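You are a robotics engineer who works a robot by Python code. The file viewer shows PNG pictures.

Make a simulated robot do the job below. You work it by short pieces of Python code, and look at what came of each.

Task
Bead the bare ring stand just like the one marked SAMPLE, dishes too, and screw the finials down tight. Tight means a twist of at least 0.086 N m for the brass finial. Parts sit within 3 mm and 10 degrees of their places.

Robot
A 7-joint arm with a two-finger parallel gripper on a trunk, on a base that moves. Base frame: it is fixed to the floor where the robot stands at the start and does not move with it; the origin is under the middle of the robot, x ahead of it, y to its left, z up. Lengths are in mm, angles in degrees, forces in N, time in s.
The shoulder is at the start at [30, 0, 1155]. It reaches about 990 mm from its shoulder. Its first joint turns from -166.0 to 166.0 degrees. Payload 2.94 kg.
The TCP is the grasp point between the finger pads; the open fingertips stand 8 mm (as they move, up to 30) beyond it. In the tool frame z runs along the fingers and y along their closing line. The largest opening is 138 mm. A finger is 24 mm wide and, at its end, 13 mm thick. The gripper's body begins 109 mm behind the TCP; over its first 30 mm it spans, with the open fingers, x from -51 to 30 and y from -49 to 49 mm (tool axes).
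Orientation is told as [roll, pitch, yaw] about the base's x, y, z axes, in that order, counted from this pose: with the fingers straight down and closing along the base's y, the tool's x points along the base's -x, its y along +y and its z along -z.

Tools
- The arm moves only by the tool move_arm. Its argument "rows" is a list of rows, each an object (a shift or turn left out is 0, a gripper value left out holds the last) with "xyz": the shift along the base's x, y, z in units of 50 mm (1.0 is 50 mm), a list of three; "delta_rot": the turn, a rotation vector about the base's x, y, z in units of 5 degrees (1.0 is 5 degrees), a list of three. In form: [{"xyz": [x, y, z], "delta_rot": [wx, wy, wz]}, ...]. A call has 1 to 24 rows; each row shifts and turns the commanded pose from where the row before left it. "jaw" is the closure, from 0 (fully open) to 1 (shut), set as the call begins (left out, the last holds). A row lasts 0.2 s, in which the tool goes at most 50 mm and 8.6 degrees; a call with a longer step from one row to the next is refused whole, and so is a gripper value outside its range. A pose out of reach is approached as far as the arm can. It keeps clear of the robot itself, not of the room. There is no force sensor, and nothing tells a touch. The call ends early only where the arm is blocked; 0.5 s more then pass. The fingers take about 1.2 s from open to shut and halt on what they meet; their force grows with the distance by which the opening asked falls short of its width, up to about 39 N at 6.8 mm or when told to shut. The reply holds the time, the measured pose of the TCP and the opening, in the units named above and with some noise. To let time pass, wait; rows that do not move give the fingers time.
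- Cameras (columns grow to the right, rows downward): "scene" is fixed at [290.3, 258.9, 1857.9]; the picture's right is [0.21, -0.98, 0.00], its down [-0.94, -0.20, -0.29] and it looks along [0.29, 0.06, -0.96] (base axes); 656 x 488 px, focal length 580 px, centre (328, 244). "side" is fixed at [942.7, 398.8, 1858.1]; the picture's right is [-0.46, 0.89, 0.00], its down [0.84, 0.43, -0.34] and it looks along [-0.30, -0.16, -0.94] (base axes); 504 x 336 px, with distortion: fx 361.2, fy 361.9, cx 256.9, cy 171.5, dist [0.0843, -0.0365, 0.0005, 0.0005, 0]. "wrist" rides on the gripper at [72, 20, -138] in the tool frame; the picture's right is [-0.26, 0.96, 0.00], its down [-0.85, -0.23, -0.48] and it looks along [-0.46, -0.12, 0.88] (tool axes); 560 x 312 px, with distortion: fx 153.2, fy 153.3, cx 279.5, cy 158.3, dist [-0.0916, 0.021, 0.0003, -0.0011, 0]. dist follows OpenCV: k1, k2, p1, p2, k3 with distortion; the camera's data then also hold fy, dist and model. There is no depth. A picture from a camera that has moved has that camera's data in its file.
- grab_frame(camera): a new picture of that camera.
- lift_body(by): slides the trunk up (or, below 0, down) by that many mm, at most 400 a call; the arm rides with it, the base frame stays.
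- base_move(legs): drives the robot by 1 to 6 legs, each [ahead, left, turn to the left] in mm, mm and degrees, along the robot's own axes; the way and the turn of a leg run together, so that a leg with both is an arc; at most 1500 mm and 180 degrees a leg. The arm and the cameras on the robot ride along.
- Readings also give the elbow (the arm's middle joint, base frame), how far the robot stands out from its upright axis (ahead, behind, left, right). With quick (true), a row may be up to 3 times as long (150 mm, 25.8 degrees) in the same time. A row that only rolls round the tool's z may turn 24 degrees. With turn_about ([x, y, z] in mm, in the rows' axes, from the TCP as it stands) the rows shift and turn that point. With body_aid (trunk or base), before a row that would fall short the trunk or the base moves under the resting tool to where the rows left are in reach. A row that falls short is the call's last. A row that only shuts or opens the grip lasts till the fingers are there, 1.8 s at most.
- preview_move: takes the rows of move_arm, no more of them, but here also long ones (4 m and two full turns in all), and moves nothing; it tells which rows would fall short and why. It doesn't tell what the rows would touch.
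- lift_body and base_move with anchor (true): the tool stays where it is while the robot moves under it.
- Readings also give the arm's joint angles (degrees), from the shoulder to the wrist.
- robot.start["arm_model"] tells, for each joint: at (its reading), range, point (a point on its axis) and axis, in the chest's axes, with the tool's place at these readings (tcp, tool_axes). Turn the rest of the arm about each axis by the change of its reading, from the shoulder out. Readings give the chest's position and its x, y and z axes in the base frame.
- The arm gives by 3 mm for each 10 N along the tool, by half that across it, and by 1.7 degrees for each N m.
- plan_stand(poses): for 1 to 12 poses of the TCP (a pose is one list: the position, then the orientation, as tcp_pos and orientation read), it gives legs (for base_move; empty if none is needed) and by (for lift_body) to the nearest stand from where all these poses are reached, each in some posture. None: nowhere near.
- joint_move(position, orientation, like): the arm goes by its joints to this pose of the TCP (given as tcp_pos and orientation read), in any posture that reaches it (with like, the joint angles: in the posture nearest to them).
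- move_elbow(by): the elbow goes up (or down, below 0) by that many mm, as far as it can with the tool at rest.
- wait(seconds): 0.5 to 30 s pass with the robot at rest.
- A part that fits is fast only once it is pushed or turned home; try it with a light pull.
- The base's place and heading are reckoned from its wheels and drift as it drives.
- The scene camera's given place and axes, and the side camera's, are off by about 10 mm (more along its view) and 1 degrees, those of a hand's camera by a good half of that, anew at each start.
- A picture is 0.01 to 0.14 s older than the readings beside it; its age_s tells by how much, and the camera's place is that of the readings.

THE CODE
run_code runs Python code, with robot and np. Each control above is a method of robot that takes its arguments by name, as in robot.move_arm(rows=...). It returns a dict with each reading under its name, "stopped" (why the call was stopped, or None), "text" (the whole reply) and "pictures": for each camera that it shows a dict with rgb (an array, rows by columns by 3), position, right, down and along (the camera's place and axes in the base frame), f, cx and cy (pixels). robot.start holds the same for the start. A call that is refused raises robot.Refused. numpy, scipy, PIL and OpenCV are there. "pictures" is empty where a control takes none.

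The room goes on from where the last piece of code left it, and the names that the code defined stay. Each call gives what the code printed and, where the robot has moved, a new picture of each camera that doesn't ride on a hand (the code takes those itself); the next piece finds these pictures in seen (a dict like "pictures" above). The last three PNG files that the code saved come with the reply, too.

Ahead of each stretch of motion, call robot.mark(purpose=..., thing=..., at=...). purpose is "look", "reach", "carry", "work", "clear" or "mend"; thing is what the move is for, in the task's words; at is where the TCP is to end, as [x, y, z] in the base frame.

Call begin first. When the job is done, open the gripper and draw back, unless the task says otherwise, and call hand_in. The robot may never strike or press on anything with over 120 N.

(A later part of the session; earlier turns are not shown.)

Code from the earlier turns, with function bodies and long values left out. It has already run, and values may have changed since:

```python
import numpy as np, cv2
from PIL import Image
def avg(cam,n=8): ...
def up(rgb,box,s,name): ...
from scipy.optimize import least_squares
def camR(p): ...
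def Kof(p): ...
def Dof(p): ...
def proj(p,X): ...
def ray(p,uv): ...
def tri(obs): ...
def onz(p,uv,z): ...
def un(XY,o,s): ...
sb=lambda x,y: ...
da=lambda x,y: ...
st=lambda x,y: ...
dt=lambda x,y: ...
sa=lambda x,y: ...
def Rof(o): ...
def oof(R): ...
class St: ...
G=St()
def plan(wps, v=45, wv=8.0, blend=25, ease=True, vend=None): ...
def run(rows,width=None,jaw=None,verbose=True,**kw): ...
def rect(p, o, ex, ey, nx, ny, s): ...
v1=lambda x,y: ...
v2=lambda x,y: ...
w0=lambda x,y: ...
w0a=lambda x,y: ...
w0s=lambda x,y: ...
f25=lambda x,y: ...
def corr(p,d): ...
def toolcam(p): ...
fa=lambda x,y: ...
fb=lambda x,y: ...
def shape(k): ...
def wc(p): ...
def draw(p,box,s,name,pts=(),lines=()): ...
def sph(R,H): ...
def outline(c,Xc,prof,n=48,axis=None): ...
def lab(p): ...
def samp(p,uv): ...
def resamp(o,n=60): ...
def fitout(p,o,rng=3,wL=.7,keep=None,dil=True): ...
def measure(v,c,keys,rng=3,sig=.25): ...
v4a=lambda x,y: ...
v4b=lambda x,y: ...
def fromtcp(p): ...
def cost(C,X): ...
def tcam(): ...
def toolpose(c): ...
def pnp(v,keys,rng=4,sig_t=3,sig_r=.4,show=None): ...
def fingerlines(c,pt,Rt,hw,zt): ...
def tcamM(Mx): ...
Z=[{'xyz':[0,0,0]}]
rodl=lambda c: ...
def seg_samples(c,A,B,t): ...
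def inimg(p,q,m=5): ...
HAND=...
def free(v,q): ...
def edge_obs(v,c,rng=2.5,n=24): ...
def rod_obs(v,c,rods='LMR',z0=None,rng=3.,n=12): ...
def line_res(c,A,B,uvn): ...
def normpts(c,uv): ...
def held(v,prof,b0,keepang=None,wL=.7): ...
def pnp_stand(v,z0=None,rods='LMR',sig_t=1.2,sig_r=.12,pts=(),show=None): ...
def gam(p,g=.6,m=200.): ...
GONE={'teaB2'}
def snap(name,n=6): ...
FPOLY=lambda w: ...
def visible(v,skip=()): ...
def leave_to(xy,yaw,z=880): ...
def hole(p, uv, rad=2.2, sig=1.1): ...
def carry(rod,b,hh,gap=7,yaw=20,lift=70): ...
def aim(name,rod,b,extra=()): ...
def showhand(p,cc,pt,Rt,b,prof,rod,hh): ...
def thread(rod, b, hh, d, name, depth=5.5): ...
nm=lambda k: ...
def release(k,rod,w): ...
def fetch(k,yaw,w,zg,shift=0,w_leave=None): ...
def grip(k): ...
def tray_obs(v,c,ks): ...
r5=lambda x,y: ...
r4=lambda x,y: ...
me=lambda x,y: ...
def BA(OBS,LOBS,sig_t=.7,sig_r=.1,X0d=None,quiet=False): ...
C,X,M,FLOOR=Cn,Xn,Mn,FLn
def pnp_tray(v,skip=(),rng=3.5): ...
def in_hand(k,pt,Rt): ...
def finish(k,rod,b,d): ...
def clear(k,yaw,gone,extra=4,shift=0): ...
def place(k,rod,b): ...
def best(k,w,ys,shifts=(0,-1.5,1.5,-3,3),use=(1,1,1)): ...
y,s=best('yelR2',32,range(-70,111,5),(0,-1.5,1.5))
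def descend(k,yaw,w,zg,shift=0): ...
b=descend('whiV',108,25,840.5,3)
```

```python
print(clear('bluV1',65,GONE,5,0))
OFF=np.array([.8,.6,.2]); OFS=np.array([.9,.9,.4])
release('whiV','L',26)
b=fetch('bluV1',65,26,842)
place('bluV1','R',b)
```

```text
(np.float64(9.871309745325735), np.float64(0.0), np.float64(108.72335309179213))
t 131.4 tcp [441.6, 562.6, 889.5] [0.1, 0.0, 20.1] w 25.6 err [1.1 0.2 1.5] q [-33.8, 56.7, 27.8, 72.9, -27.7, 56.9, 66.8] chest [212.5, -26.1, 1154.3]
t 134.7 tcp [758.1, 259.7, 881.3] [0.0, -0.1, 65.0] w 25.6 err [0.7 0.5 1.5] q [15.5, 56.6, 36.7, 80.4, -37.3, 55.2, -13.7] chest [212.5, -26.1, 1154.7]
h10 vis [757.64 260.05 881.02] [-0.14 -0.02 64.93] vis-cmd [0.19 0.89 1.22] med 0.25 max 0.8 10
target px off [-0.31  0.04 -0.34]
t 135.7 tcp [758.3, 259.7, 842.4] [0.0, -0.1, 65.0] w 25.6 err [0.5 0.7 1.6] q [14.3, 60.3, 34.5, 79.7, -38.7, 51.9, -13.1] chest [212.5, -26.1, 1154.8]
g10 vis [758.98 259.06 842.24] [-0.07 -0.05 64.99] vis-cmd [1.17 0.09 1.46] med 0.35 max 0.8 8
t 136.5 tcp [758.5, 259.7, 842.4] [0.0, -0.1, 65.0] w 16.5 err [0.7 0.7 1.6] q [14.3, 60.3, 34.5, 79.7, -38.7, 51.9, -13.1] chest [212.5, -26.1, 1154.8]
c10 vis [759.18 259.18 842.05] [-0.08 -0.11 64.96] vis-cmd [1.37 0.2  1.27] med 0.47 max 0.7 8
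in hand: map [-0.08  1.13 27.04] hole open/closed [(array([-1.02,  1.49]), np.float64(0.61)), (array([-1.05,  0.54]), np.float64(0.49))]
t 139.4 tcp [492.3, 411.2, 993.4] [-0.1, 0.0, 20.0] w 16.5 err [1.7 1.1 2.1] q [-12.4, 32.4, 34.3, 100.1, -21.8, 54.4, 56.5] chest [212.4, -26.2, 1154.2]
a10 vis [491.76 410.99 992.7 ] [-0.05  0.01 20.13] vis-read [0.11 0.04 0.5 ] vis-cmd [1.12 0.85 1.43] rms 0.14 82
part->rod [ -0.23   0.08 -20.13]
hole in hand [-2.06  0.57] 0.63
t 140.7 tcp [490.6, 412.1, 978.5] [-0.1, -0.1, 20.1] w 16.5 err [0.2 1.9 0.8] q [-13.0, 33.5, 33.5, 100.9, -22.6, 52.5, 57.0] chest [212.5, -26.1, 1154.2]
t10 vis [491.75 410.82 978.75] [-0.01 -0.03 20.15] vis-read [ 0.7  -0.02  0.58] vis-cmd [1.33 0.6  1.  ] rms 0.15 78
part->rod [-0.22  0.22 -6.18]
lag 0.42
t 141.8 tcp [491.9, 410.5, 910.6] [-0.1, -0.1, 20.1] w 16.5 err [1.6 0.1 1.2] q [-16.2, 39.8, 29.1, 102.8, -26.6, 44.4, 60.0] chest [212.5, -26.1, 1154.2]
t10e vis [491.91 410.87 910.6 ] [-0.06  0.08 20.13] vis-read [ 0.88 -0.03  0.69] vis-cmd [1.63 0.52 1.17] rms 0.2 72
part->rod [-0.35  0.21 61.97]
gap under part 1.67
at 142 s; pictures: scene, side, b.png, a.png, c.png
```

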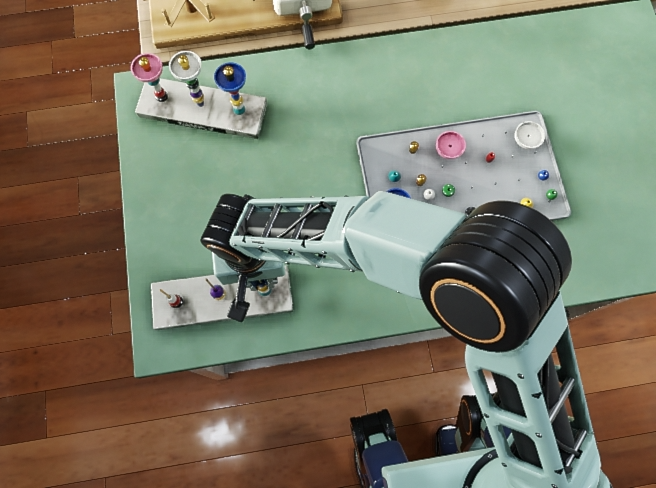

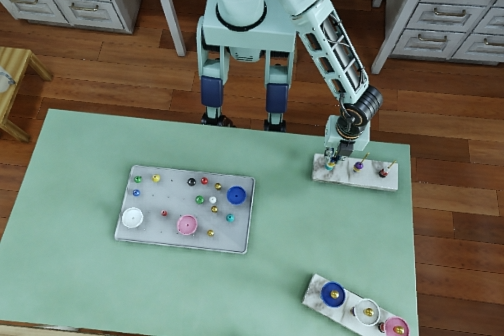

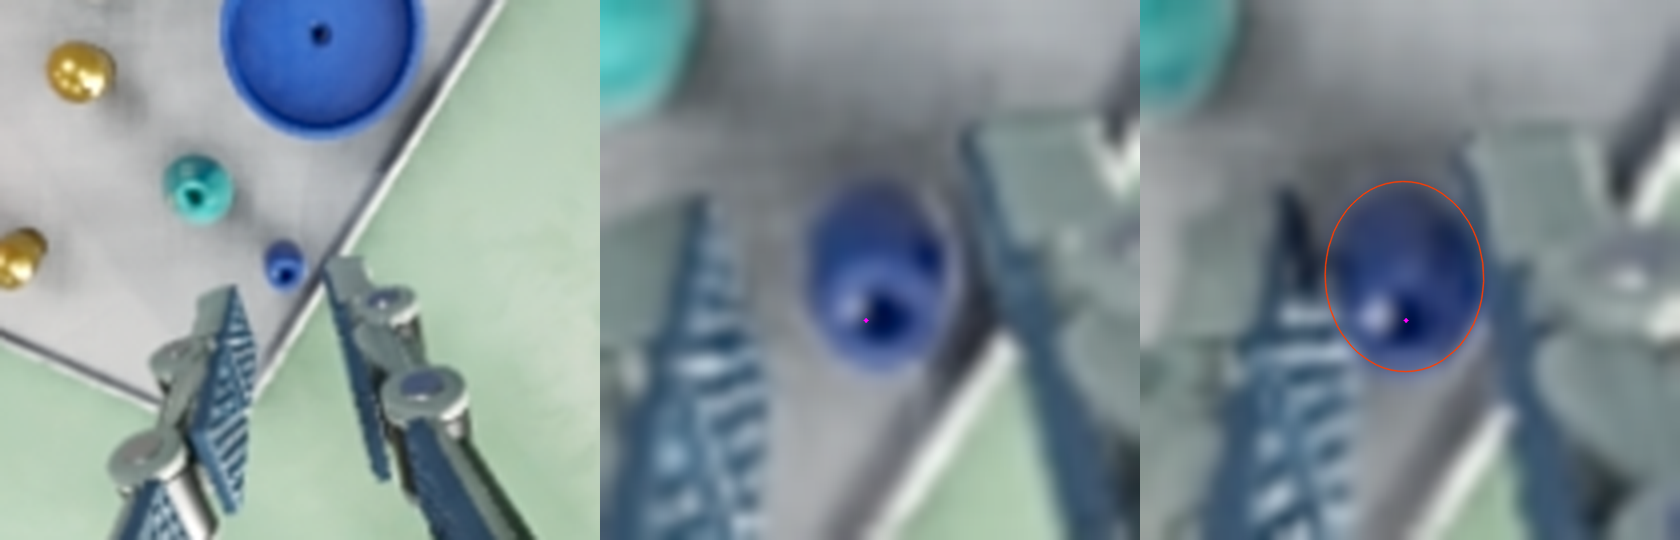

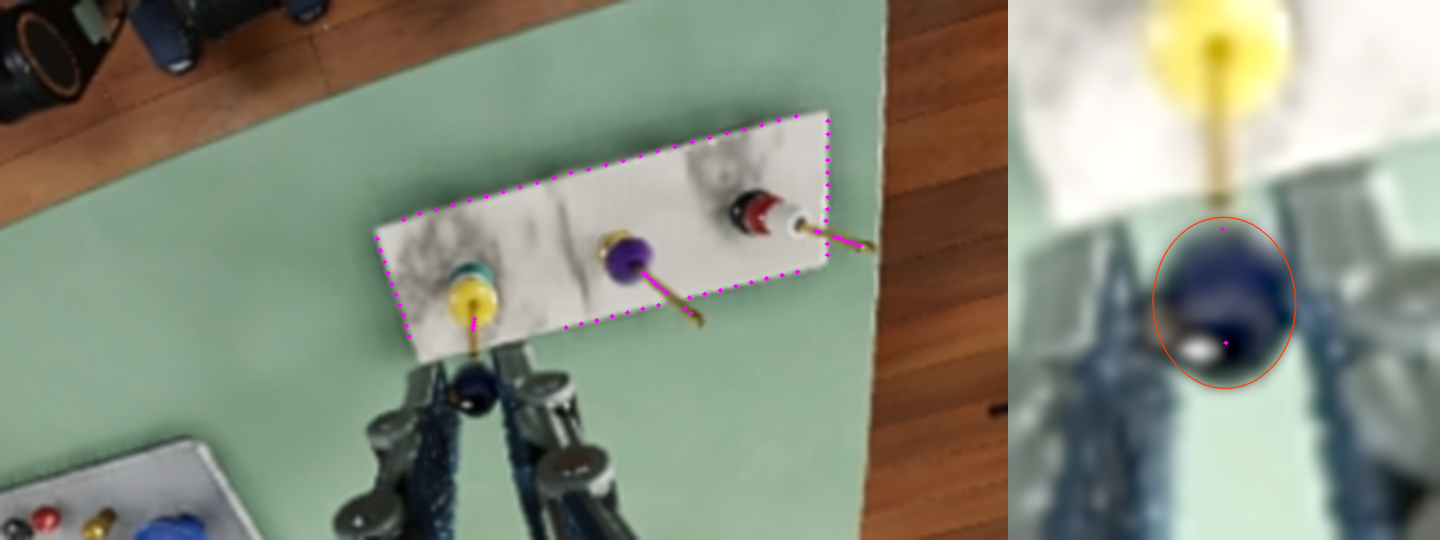

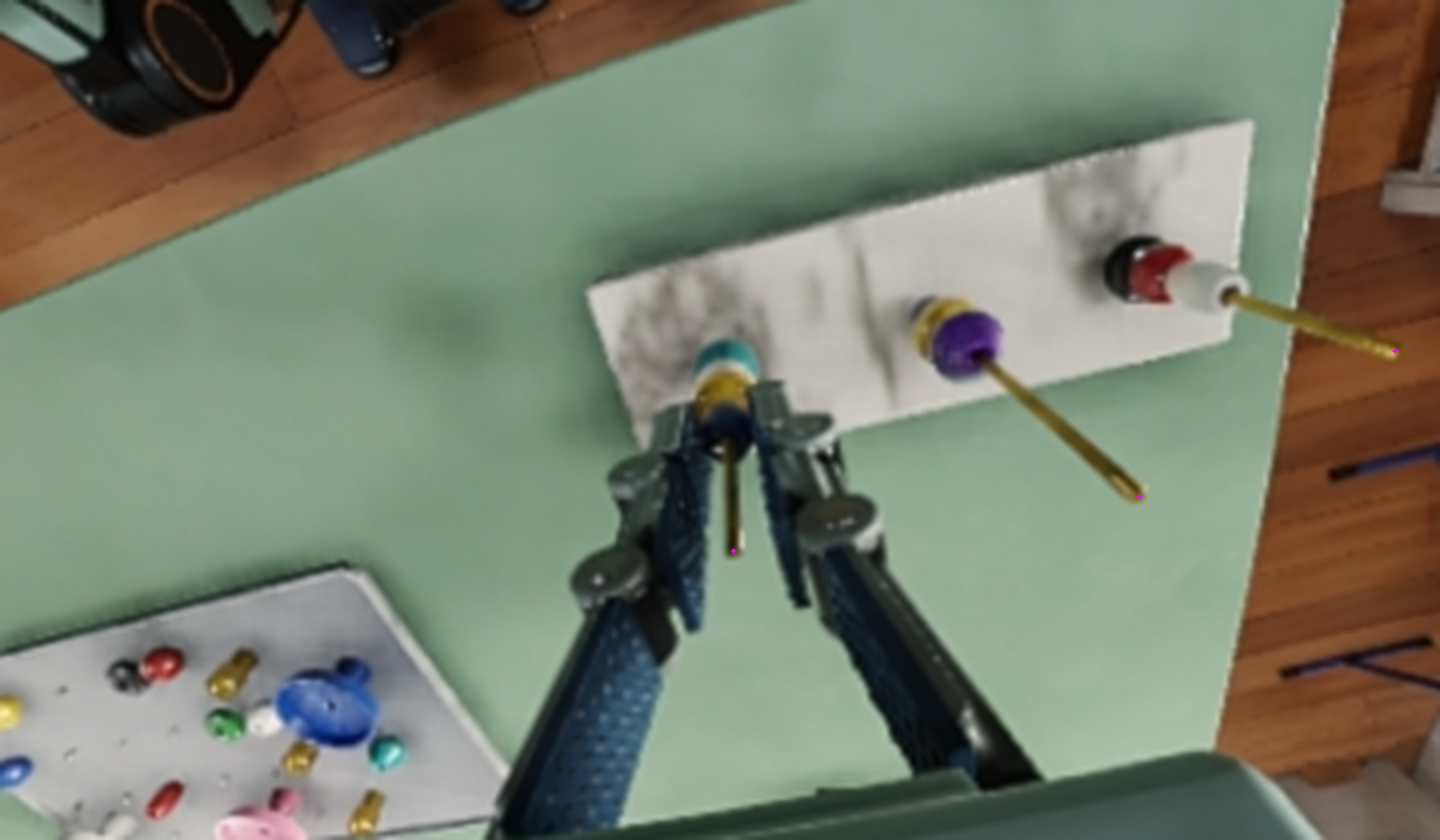

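```python
y,s=best('teaB1',33,range(-70,111,5),(0,-1.5,1.5))
release('bluV1','R',33)
b=fetch('teaB1',y,33,838,shift=s)
place('teaB1','L',b)
best('whiO1',28,range(-70,111,5))
```

```text
teaB1 [(np.float64(12.681089374496699), 40, 1.5, array([13.5, 20.5, 65.2])), (np.float64(11.849213605174914), 40, 0, array([12. , 21. , 64.9])), (np.float64(11.208593728028164), 45, 1.5, array([12.1, 20.3, 65. ]))]
t 142.6 tcp [492.0, 410.4, 910.8] [-0.1, -0.1, 20.1] w 32.4 err [1.7 0.  1.4] q [-16.2, 39.8, 29.1, 102.9, -26.6, 44.4, 60.0] chest [212.5, -26.1, 1154.2]
t 145.3 tcp [765.9, 221.7, 881.8] [0.3, 0.2, 40.1] w 32.4 err [2.  1.7 2. ] q [17.3, 53.8, 32.1, 83.1, -32.5, 52.6, 5.2] chest [211.7, -26.0, 1153.3]
h11 vis [765.03 220.36 881.19] [ 0.2   0.14 40.08] vis-cmd [1.1  0.33 1.39] med 0.24 max 0.5 16
target px off [-0.13 -0.22 -0.15]
t 146.5 tcp [764.2, 222.1, 837.1] [0.2, 0.2, 40.1] w 32.4 err [0.6 1.7 0.5] q [15.8, 57.9, 29.7, 82.8, -34.0, 48.5, 6.2] chest [211.8, -26.0, 1153.3]
g11 vis [764.07 220.79 836.77] [ 0.06  0.14 40.12] vis-cmd [0.45 0.36 0.16] med 0.29 max 0.9 12
t 147.3 tcp [764.2, 222.1, 837.4] [0.2, 0.1, 40.1] w 24.4 err [0.6 1.7 0.8] q [15.8, 57.8, 29.7, 82.9, -34.0, 48.5, 6.2] chest [211.8, -26.0, 1153.3]
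c11 vis [764.17 220.9  837.27] [ 0.07  0.1  40.08] vis-cmd [0.56 0.47 0.66] med 0.34 max 1.0 12
in hand: map [ 1.19 -0.59 24.25] hole open/closed [(array([ 0.78, -0.37]), np.float64(0.64)), (array([ 0.47, -0.3 ]), np.float64(0.59))]
t 150.7 tcp [440.0, 562.7, 969.7] [0.4, 0.0, 20.3] w 24.4 err [1.3 1.  2.1] q [-32.1, 50.7, 31.4, 71.4, -26.2, 64.7, 65.8] chest [211.7, -26.5, 1154.0]
a11 vis [439.93 563.21 968.2 ] [ 0.28  0.1  20.32] vis-read [ 0.48  0.82 -0.1 ] vis-cmd [1.23 1.51 0.65] rms 0.13 73
part->rod [ -0.25  -0.7  -17.05]
hole in hand [0.2  0.08] 0.78
t 151.8 tcp [438.6, 562.1, 956.0] [0.3, 0.1, 20.4] w 24.4 err [0.2 1.1 1.2] q [-32.1, 51.3, 31.0, 72.3, -26.5, 63.1, 66.0] chest [211.8, -26.4, 1154.0]
t11 vis [439.6  561.96 955.92] [ 0.3   0.09 20.35] vis-read [0.69 0.27 0.69] vis-cmd [1.15 0.97 1.12] rms 0.13 73
part->rod [ 0.08  0.53 -4.77]
lag -0.47
t 152.6 tcp [439.2, 562.3, 909.4] [-0.1, 0.1, 19.9] w 24.2 err [0.7 1.  0.6] q [-33.3, 55.1, 28.9, 72.7, -27.5, 59.0, 67.1] chest [211.7, -26.7, 1154.0]
t11e vis [440.03 562.53 909.49] [-0.12  0.14 19.86] vis-read [0.79 0.75 0.05] vis-cmd [1.53 1.22 0.66] rms 0.17 70
part->rod [-0.39  0.13 41.66]
gap under part 1.05
whiO1 [(np.float64(1.8993410589699617), 65, 1.5, array([ 2.9, 54.5, 38.6])), (np.float64(1.324588226174859), 65, 3, array([ 3. , 55.6, 38.6])), (np.float64(1.2774110050356557), 70, 1.5, array([ 2.4, 53.6, 39.5]))]
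at 153 s; pictures: scene, side, b.png, a.png, c.png
```

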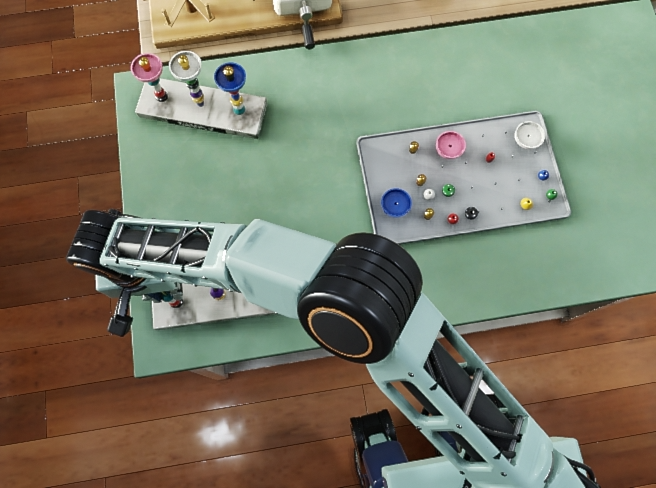

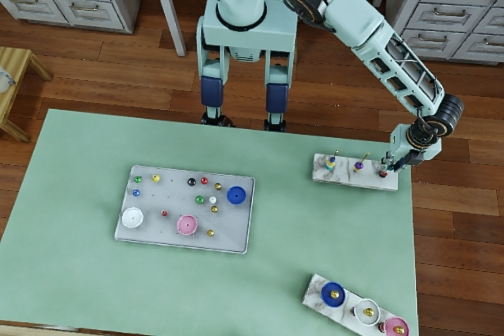

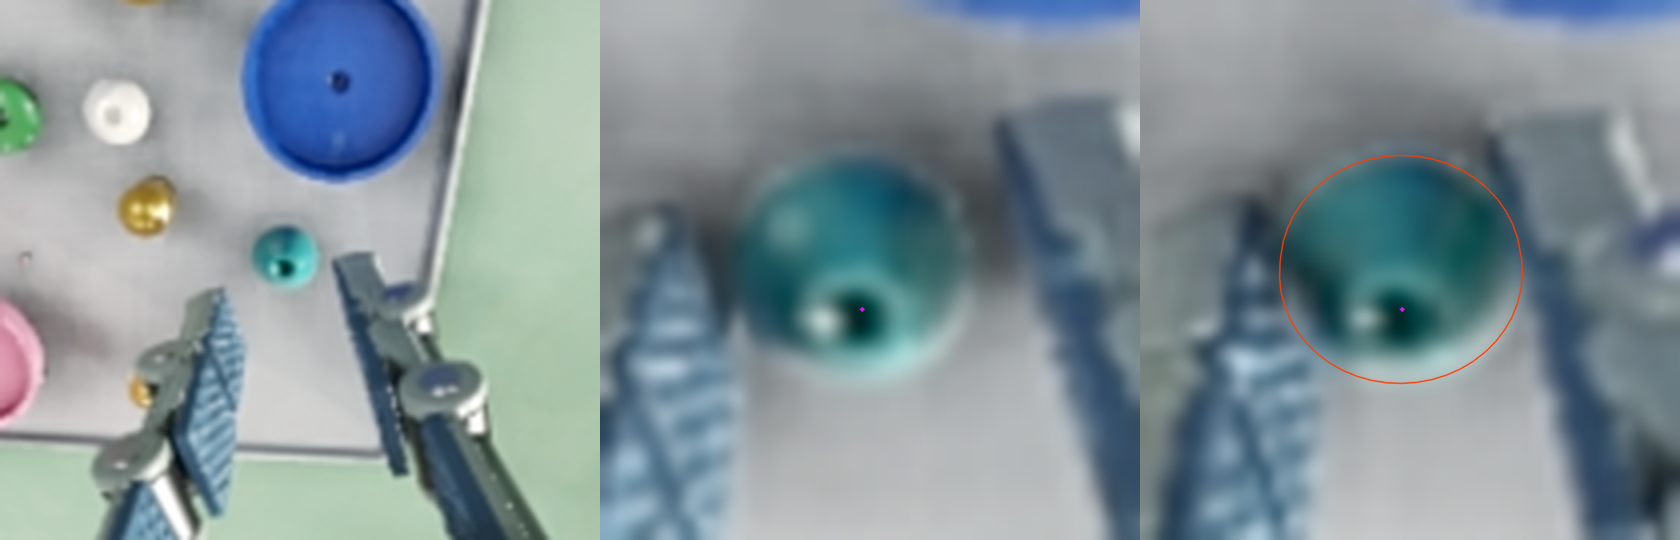

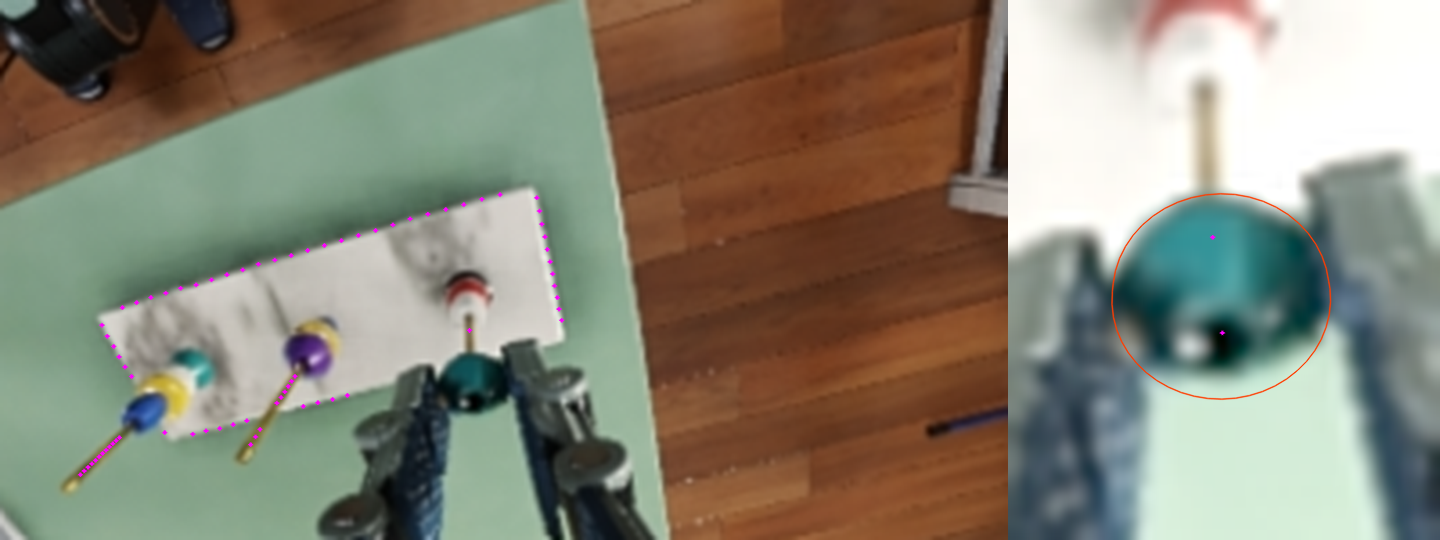

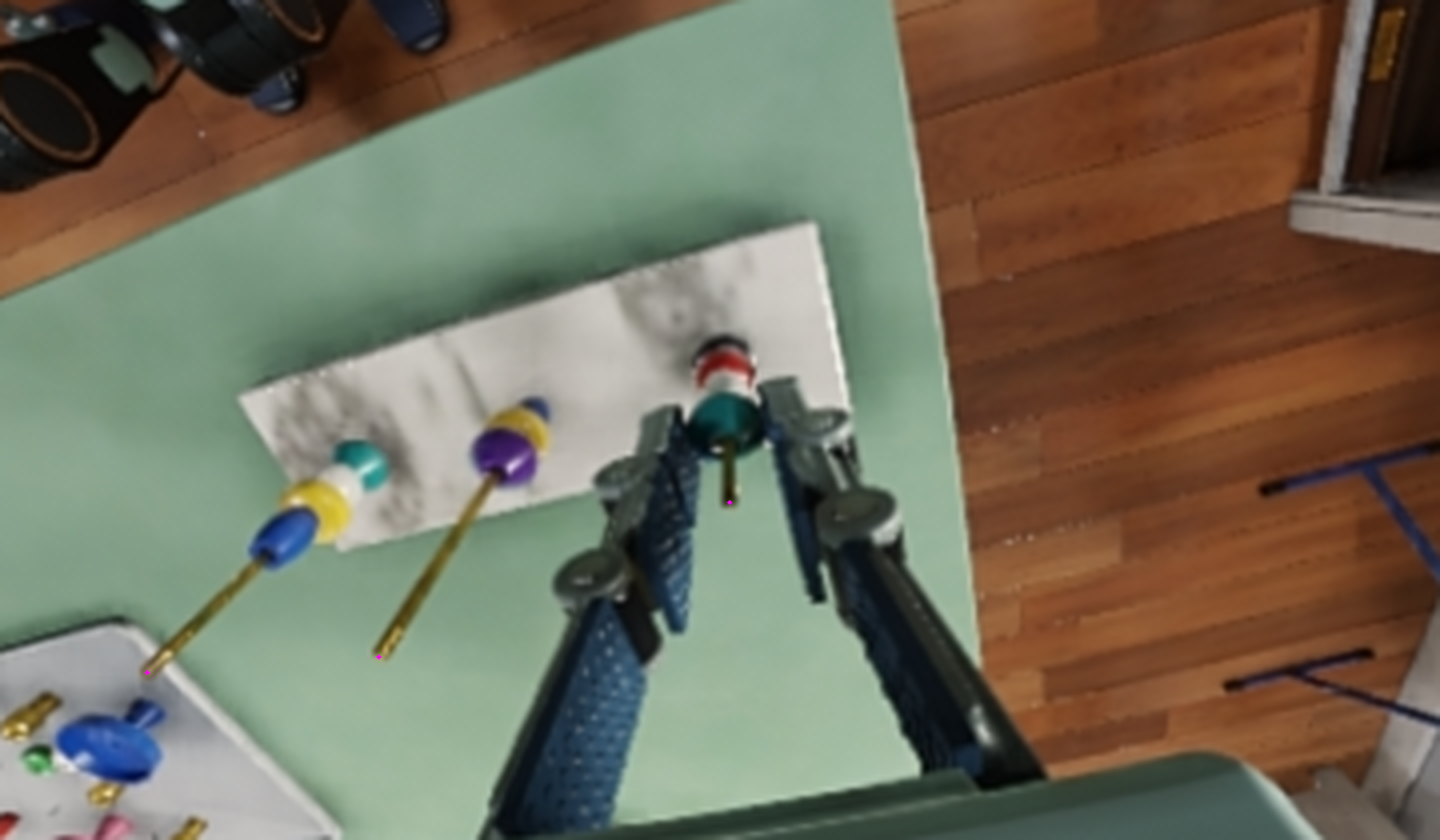

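```python
c3=dict(C['v3'],rgb=G.views['v3']['rgb']); ims=[]
for k in ['fin_p','fin_w','fin_b']:
    c=X[k]; d=c-c3['position']; d[2]=0; d/=np.linalg.norm(d); ex=np.array([d[1],-d[0],0])
    im=rect(c3,np.array([c[0],c[1],995])-40*ex,ex,[0,0,-1],80,185,6)
    for z in range(5,185,10): cv2.line(im,(0,int(z*6)),(18,int(z*6)),(255,0,0),1); cv2.putText(im,str(995-z),(20,int(z*6)+4),0,.4,(255,0,0),1)
    ims.append(im)
Image.fromarray(np.hstack(ims)).save('a.png'); print(c3['position'],[X[k] for k in ['fin_p','fin_w','fin_b']],G.top)
def look_at(v,Xc,half=30,s=6):
    # picture re-aimed at a point, upright
    c=dict(G.views[v]['cc'] if 'cc' in G.views[v] and v not in C else C[v]); c['rgb']=G.views[v]['rgb']; d=Xc-c['position']; d/=np.linalg.norm(d)
    ex=np.cross(d,[0,0,1.]); ex/=np.linalg.norm(ex); ey=np.cross(d,ex)
    im=rect(c,Xc-half*ex-half*ey,ex,ey,2*half,2*half,s).copy(); cv2.putText(im,'%s %.0f'%(v,np.degrees(np.arccos(-d[2]))),(3,14),0,.5,(255,0,0),1)
    vc=dict(position=c['position'],right=ex,down=ey,along=d,f=np.linalg.norm(Xc-c['position'])*s,cx=half*s-.5,cy=half*s-.5)
    return im,vc
rows=[]
for k,vs in [('fin2',['v7','g2','h2','g7','g11']),('fin1',['v7','g5','g7','g3','g10']),('fin3',['v7','g2','c6','g7','g11'])]:
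    rows.append(np.hstack([look_at(v,X[k]-[0,0,3],25,6)[0] for v in vs]))
Image.fromarray(np.vstack(rows)).save('b.png')
```

```text
[592.409 565.929 941.695] [array([833.065, 704.398, 942.99 ]), array([833.84 , 623.928, 972.11 ]), array([835.273, 544.152, 961.566])] {'L': 874.4000000000001, 'M': 875.5000000000001, 'R': 894.0000000000001}
at 153 s; pictures: a.png, b.png
```

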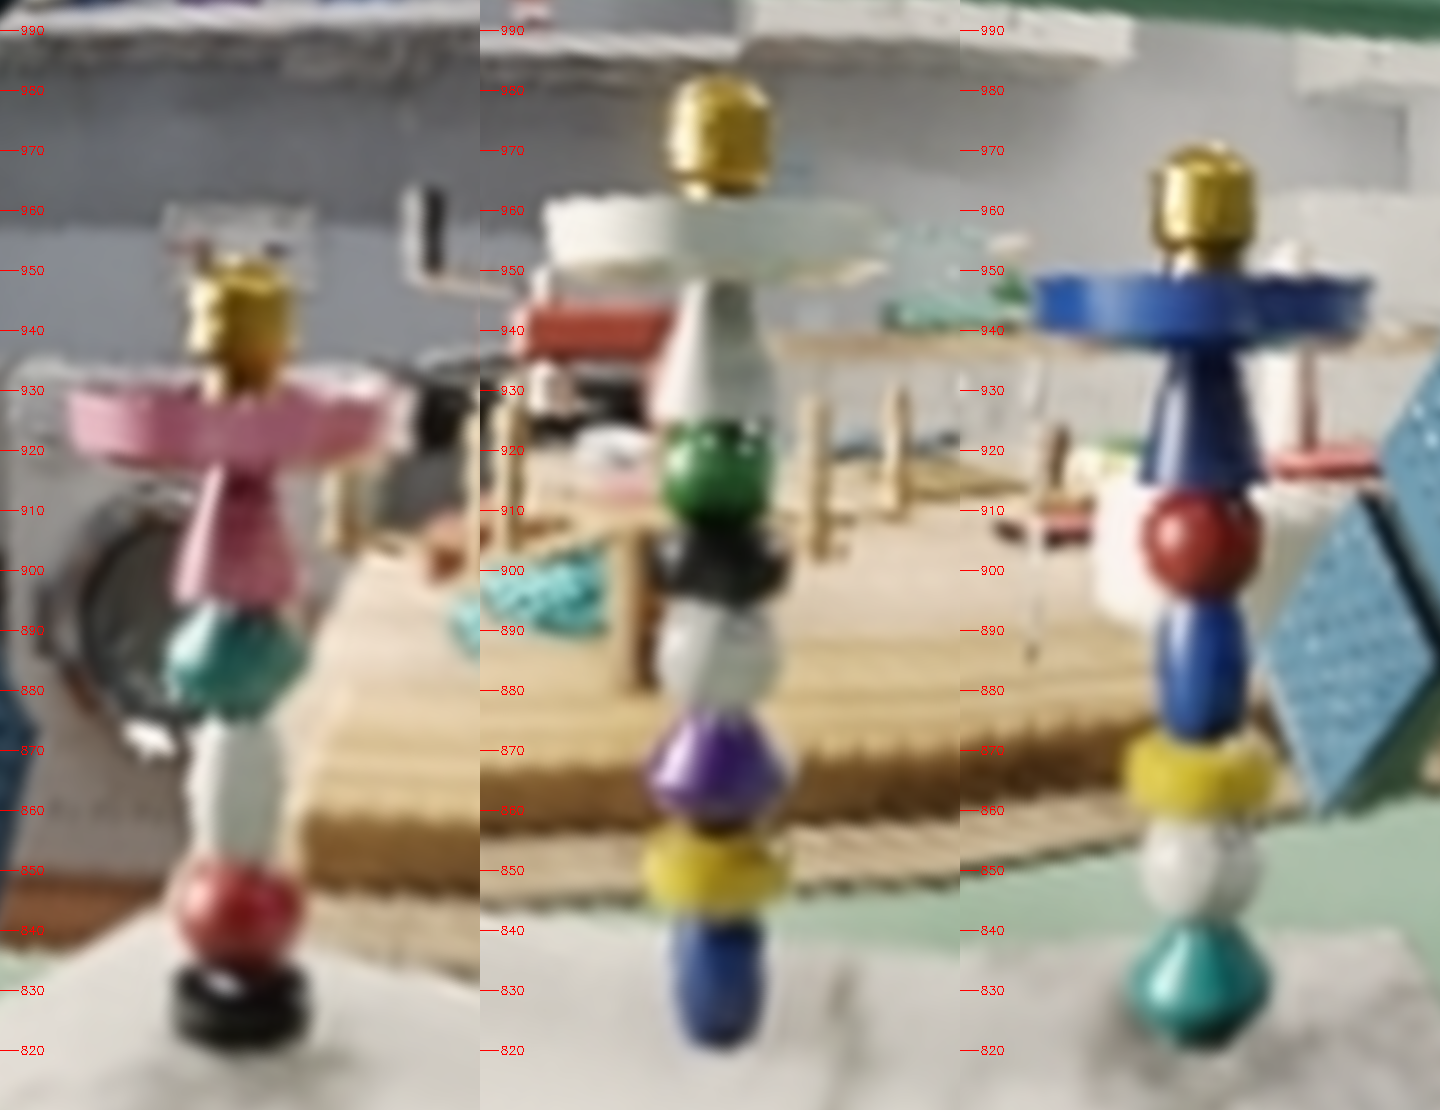

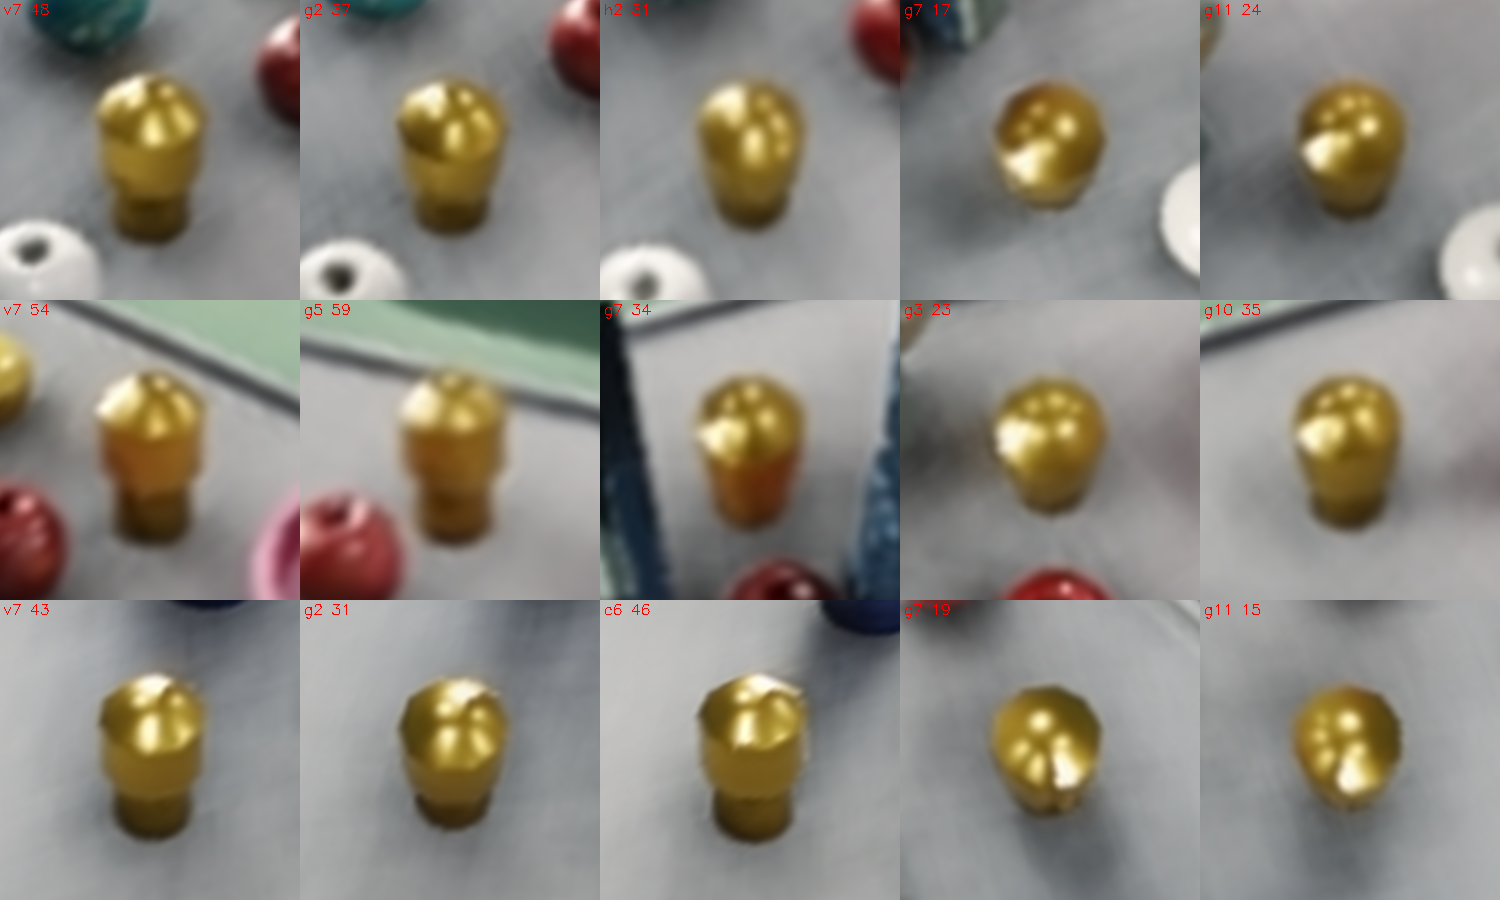

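```python
def outline_nc(c,base,prof,n=40,ss=12):
    a=np.linspace(0,2*np.pi,n,endpoint=False); rings=[proj(c,np.c_[r*np.cos(a),r*np.sin(a),np.full(n,z)]+base) for r,z in prof]
    al=np.concatenate(rings); o=np.floor(al.min(0))-2; sz=((np.ceil(al.max(0))+2-o)*ss).astype(int); im=np.zeros((sz[1],sz[0]),np.uint8)
    for A,B in zip(rings[:-1],rings[1:]): cv2.fillConvexPoly(im,np.round((cv2.convexHull(np.r_[A,B].astype(np.float32))[:,0]-o)*ss*16).astype(np.int32),255,8,4)
    cn=max(cv2.findContours(im,cv2.RETR_EXTERNAL,cv2.CHAIN_APPROX_NONE)[0],key=len)[::4,0]/ss+o
    return np.r_[cn,cn[:1]]
FIN=np.array([[6.7,0],[6.7,12.5],[8.7,13],[8.7,25.5],[7,28.3],[4,30.3],[.1,31]])
DISH=np.array([[10.3,0],[6,23.5],[26,24],[27.3,25],[28.3,35.5]])
def camof(v): return dict(C[v] if v in C else G.views[v]['cc'])
def fit_part(k,prof,vs,rng=2):
    base=np.r_[X[k][:2],FLOOR]; mid=np.array([0,0,prof[:,1].mean()]); ob=[]; ims=[]
    for it in range(2):
        ob=[]
        for v in vs:
            c=camof(v); x,s=fitout(G.views[v],outline_nc(c,base,prof),rng if it==0 else 1,wL=.4 if k[0]=='f' else .8); ob.append((c,proj(c,base+mid)[0]+x[:2],x[2]))
        s=least_squares(lambda xy:np.concatenate([proj(c,np.r_[xy,FLOOR]+mid)[0]-u for c,u,_ in ob]),base[:2],loss='soft_l1',f_scale=.3); base=np.r_[s.x,FLOOR]
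    P,_=tri([(c,u) for c,u,_ in ob])
    print(k,base[:2].round(2),'was',X[k][:2].round(2),'free z off',(P-base-mid).round(2),'res',np.linalg.norm(s.fun.reshape(-1,2),axis=1).round(1),'dil',np.round([o[2] for o in ob],1))
    for v in vs[:5]:
        im,vc=look_at(v,base+[0,0,prof[:,1].max()*.55],25 if k[0]=='f' else 37.5,6 if k[0]=='f' else 4)
        cv2.polylines(im,[np.round(outline_nc(vc,base,prof,ss=2)*16).astype(np.int32)],False,(255,60,0),1,cv2.LINE_AA,4); ims.append(im)
    return base,np.hstack(ims)
BASE={}; rows=[]
for k,vs in [('fin2',['v7','g2','h2','g7','g11','g3','h3','h7','h11','g10','S']),('fin1',['v7','g5','g7','g3','g10','h3','h2','g2','S']),('fin3',['v7','g2','c6','g7','g11','h2','h7','h11','v4','S'])]:
    BASE[k],im=fit_part(k,FIN,vs); rows.append(im)
Image.fromarray(np.vstack(rows)).save('a.png'); rows=[]
for k,vs in [('hPink',['v7','g8','g3','h3','g4','g10','h8','v4','S']),('hBlue',['v2','h2','g7','g11','g3','h3','h7','h11','S']),('hWhite',['h9','g9','h8','g8','h2','S'])]:
    BASE[k],im=fit_part(k,DISH,vs); rows.append(im)
Image.fromarray(np.vstack(rows)).save('b.png')
```

```text
fin2 [763.23 168.4 ] was [763.35 168.58] free z off [ 0.22 -0.02 -1.19] res [0.8 0.8 0.5 0.4 0.4 0.3 0.3 0.1 0.2 0.7 0. ] dil [-0.5 -0.4 -0.4 -0.3 -0.4 -0.3 -0.3 -0.5 -0.3 -0.3 -0.3]
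fin1 [828.27 193.1 ] was [828.19 193.34] free z off [ 0.49  0.18 -0.97] res [0.5 0.4 0.2 0.2 0.6 0.2 0.4 0.6 0.1] dil [-0.5 -0.5 -0.5 -0.3 -0.4 -0.3 -0.4 -0.5 -0.4]
fin3 [698.36 142.94] was [697.65 143.19] free z off [-0.18  0.28 -1.12] res [0.7 0.4 0.9 1.1 0.8 0.1 0.7 0.1 0.6 0.3] dil [-0.6 -0.4 -0.6 -0.4 -0.4 -0.3 -0.3 -0.5 -0.5 -0.3]
hPink [839.73 125.79] was [840.24 126.23] free z off [ 0.17 -0.19 -0.84] res [0.4 0.5 0.4 0.2 0.  0.6 0.6 0.5 1.1] dil [-0.1 -0.1 -0.2 -0.2 -0.1 -0.2 -0.1 -0.1 -0.5]
hBlue [701.51 208.14] was [701.54 208.29] free z off [-0.22  0.09 -1.06] res [0.6 0.5 0.3 0.5 0.5 0.3 0.1 0.3 0.2] dil [-0.4 -0.3 -0.2 -0.1 -0.3 -0.2 -0.1 -0.1 -0.3]
hWhite [892.03 -21.74] was [892.37 -21.05] free z off [ 0.17 -0.01 -0.64] res [0.1 0.4 0.1 0.2 0.3 0.2] dil [ 0.1  0.1 -0.  -0.  -0.1  0.1]
at 153 s; pictures: a.png, b.png
```

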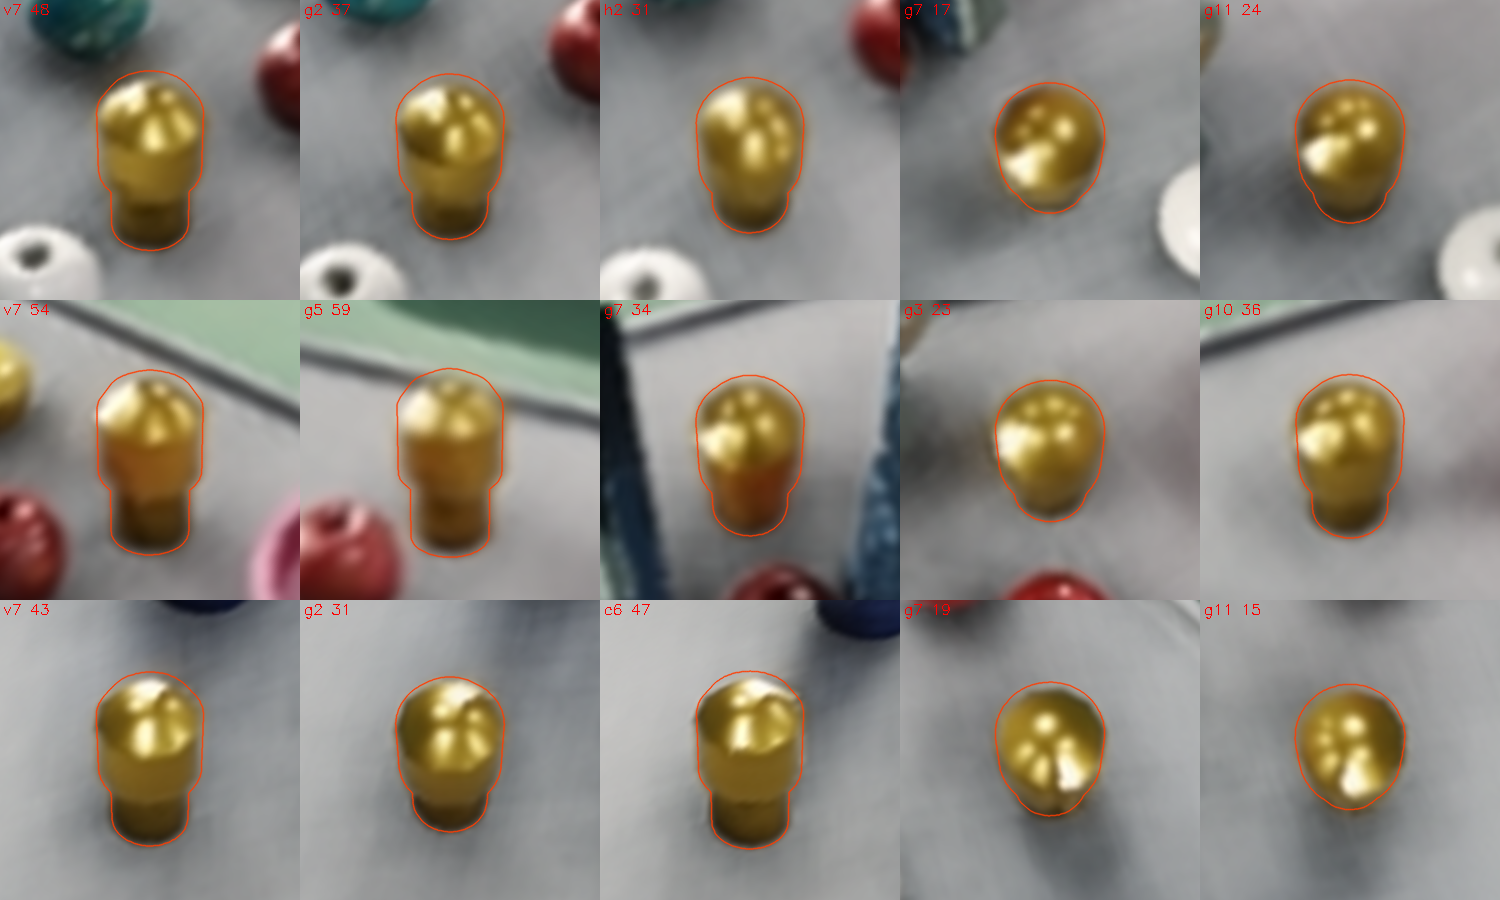

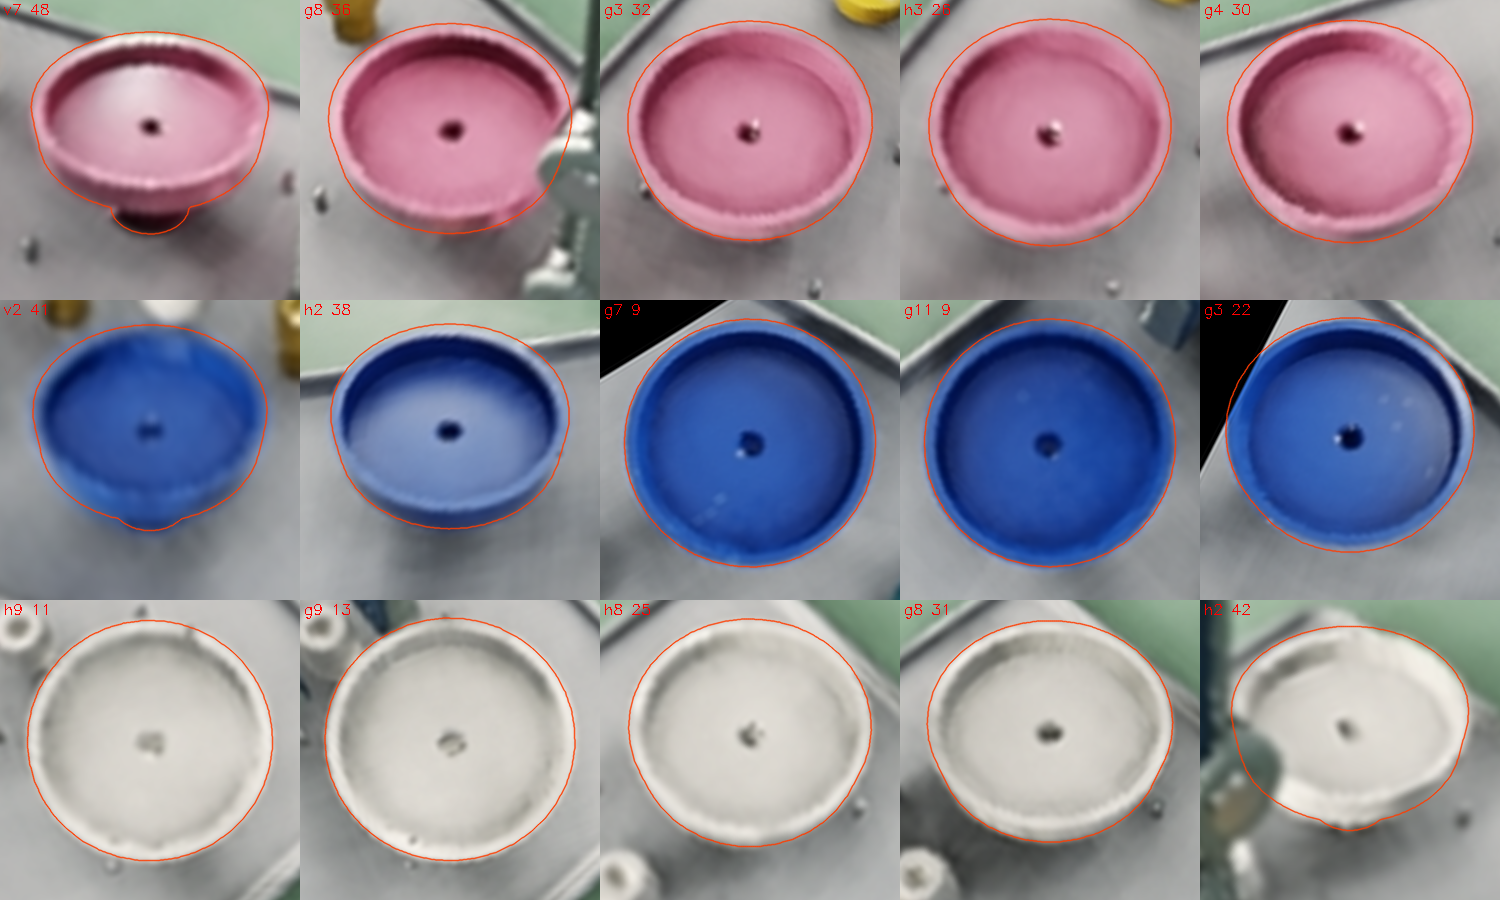

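```python
FIN=np.array([[6.5,0],[6.5,11.8],[8.5,12.2],[8.5,24.5],[6.7,27.2],[3.8,29.2],[.1,29.8]])
DISH=np.array([[10.1,0],[6,22.8],[26,23.3],[27.1,24.3],[28.1,34.7]])
for k,xy in dict(fin2=(763.45,168.4),fin1=(828.7,193.3),fin3=(698.2,143.2),hPink=(840.1,125.9),hBlue=(701.4,208.25),hWhite=(892.3,-21.4)).items(): BASE[k]=np.r_[xy,FLOOR]
DN={'hPink':'pink dish','hBlue':'blue dish','hWhite':'white dish','fin1':'brass finial','fin2':'brass finial','fin3':'brass finial'}
HAND0=HAND.copy()
HANDD=np.array([[236,142],[255,116],[300,112],[332,122],[360,158],[385,228],[410,224],[490,312],[120,312],[155,262],[195,250],[208,185]],np.float32)
def fetch_part(k,yaw,w,zg,rows=None):
    G.n+=1; n=str(G.n); prof=FIN if k[0]=='f' else DISH
    robot.mark(purpose='reach',thing=DN[k],at=[round(BASE[k][0]),round(BASE[k][1]),zg])
    run(rows or leave_to(BASE[k],yaw,884),width=w)
    p=snap('h'+n); cc,pt,Rt=pnp_tray('h'+n,[k])
    d=BASE[k]+[0,0,25]-(pt+Rt@[0,-.2,20]); d[2]=zg-pt[2]
    x,s=fitout(p,outline_nc(cc,BASE[k],prof),2.5,wL=.5); print('target px off',x.round(2))
    draw(p,(170,40,470,220),5,'a.png',[],p['L']+[outline_nc(cc,BASE[k],prof)])
    if np.hypot(*d[:2])>4 or np.hypot(*x[:2])>1.5: raise RuntimeError('look')
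    run(plan([(G.cp+[d[0],d[1],-9],G.cR),(G.cp+d,G.cR)],v=14,blend=4))
    p=snap('g'+n); cc,pt,Rt=pnp_tray('g'+n,[k])
    if pt[2]>zg+1.8: raise RuntimeError('held back')
def part_in_hand(v,prof,b,rng=2.,keepside=.8,wL=.5):
    # b: the part's foot in the tool frame; refit sideways from its outline
    t=tcam(); pr=prof*[1,-1]; mid=np.array([0,0,pr[:,1].mean()])
    x,s=fitout(G.views[v],outline_nc(t,b,pr),rng,wL=wL,keep=lambda q,nn:np.abs(nn@np.array([.96,-.26]))<keepside)
    b2=onz(t,proj(t,b+mid)[0]+x[:2],b[2]+mid[2])-mid; print(v,'outline in hand',b2.round(2),'dil',x[2].round(2)); return b2
def grip_part(k,ask):
    n=str(G.n); prof=FIN if k[0]=='f' else DISH
    run(Z,width=ask); p=snap('c'+n,8); cc,pt,Rt=pnp_tray('c'+n,[k]); GONE.add(k)
    b=Rt.T@(BASE[k]-pt); print('foot in hand, map',b.round(2))
    bo=part_in_hand('g'+n,prof,b,keepside=1.1); b[1]=-.2; bc=part_in_hand('c'+n,prof,b)
    t=tcam()
    if k[0]=='h':
        for v in('g'+n,'c'+n): h,sc=hole(G.views[v],proj(t,b-[0,0,24.2])[0],2.,1.2); print('hole',onz(t,h,b[2]-24.2).round(2),round(sc,2))
    box=(235,105,330,195) if k[0]=='h' else (258,118,306,166)
    Image.fromarray(np.hstack([draw(gam(G.views[v],.7,230),box,8 if k[0]=='h' else 15,None,[],[outline_nc(t,b,prof*[1,-1])] if v[0]=='c' else []) for v in('g'+n,'c'+n)])).save('b.png')
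    return b,bo,bc
release('teaB1','L',66)
fetch_part('hPink',20,66,853)
b,bo,bc=grip_part('hPink',52)
```

```text
t 153.3 tcp [439.2, 562.1, 909.5] [0.0, 0.1, 19.9] w 66.1 err [0.7 0.8 0.7] q [-33.3, 55.0, 28.9, 72.9, -27.5, 58.9, 67.2] chest [211.7, -26.5, 1154.0]
t 157.1 tcp [839.4, 125.6, 885.0] [0.2, 0.0, 19.9] w 66.1 err [0.1 0.3 1.2] q [23.6, 58.1, 27.9, 71.3, -28.0, 57.3, 9.4] chest [211.1, -26.6, 1156.2]
h12 vis [838.88 124.91 883.86] [ 0.13  0.09 19.89] vis-cmd [-0.42 -0.39  0.06] med 0.22 max 0.6 17
target px off [-0.29 -0.29 -0.07]
t 158.4 tcp [841.2, 127.4, 854.0] [0.1, 0.0, 19.9] w 66.1 err [0.7 1.  1.1] q [22.5, 61.2, 26.6, 70.4, -28.7, 54.9, 9.7] chest [211.1, -26.6, 1156.2]
g12 vis [840.91 127.13 853.22] [ 0.04  0.08 19.9 ] vis-cmd [0.41 0.69 0.28] med 0.31 max 1.1 15
t 159.2 tcp [841.2, 127.3, 854.3] [0.1, 0.0, 19.9] w 56.7 err [0.7 0.9 1.4] q [22.6, 61.1, 26.6, 70.4, -28.7, 54.9, 9.7] chest [211.1, -26.6, 1156.2]
c12 vis [841.03 126.89 853.59] [ 0.09  0.03 19.89] vis-cmd [0.53 0.45 0.65] med 0.35 max 1.3 15
foot in hand, map [ 1.18 -0.69 50.37]
g12 outline in hand [ 1.13 -1.2  50.37] dil 0.09
c12 outline in hand [ 1.11 -0.62 50.37] dil -0.04
hole [ 0.04 -1.1  26.17] 0.4
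hole [ 0.17 -0.52 26.17] 0.42
at 159 s; pictures: scene, side, a.png, b.png
```

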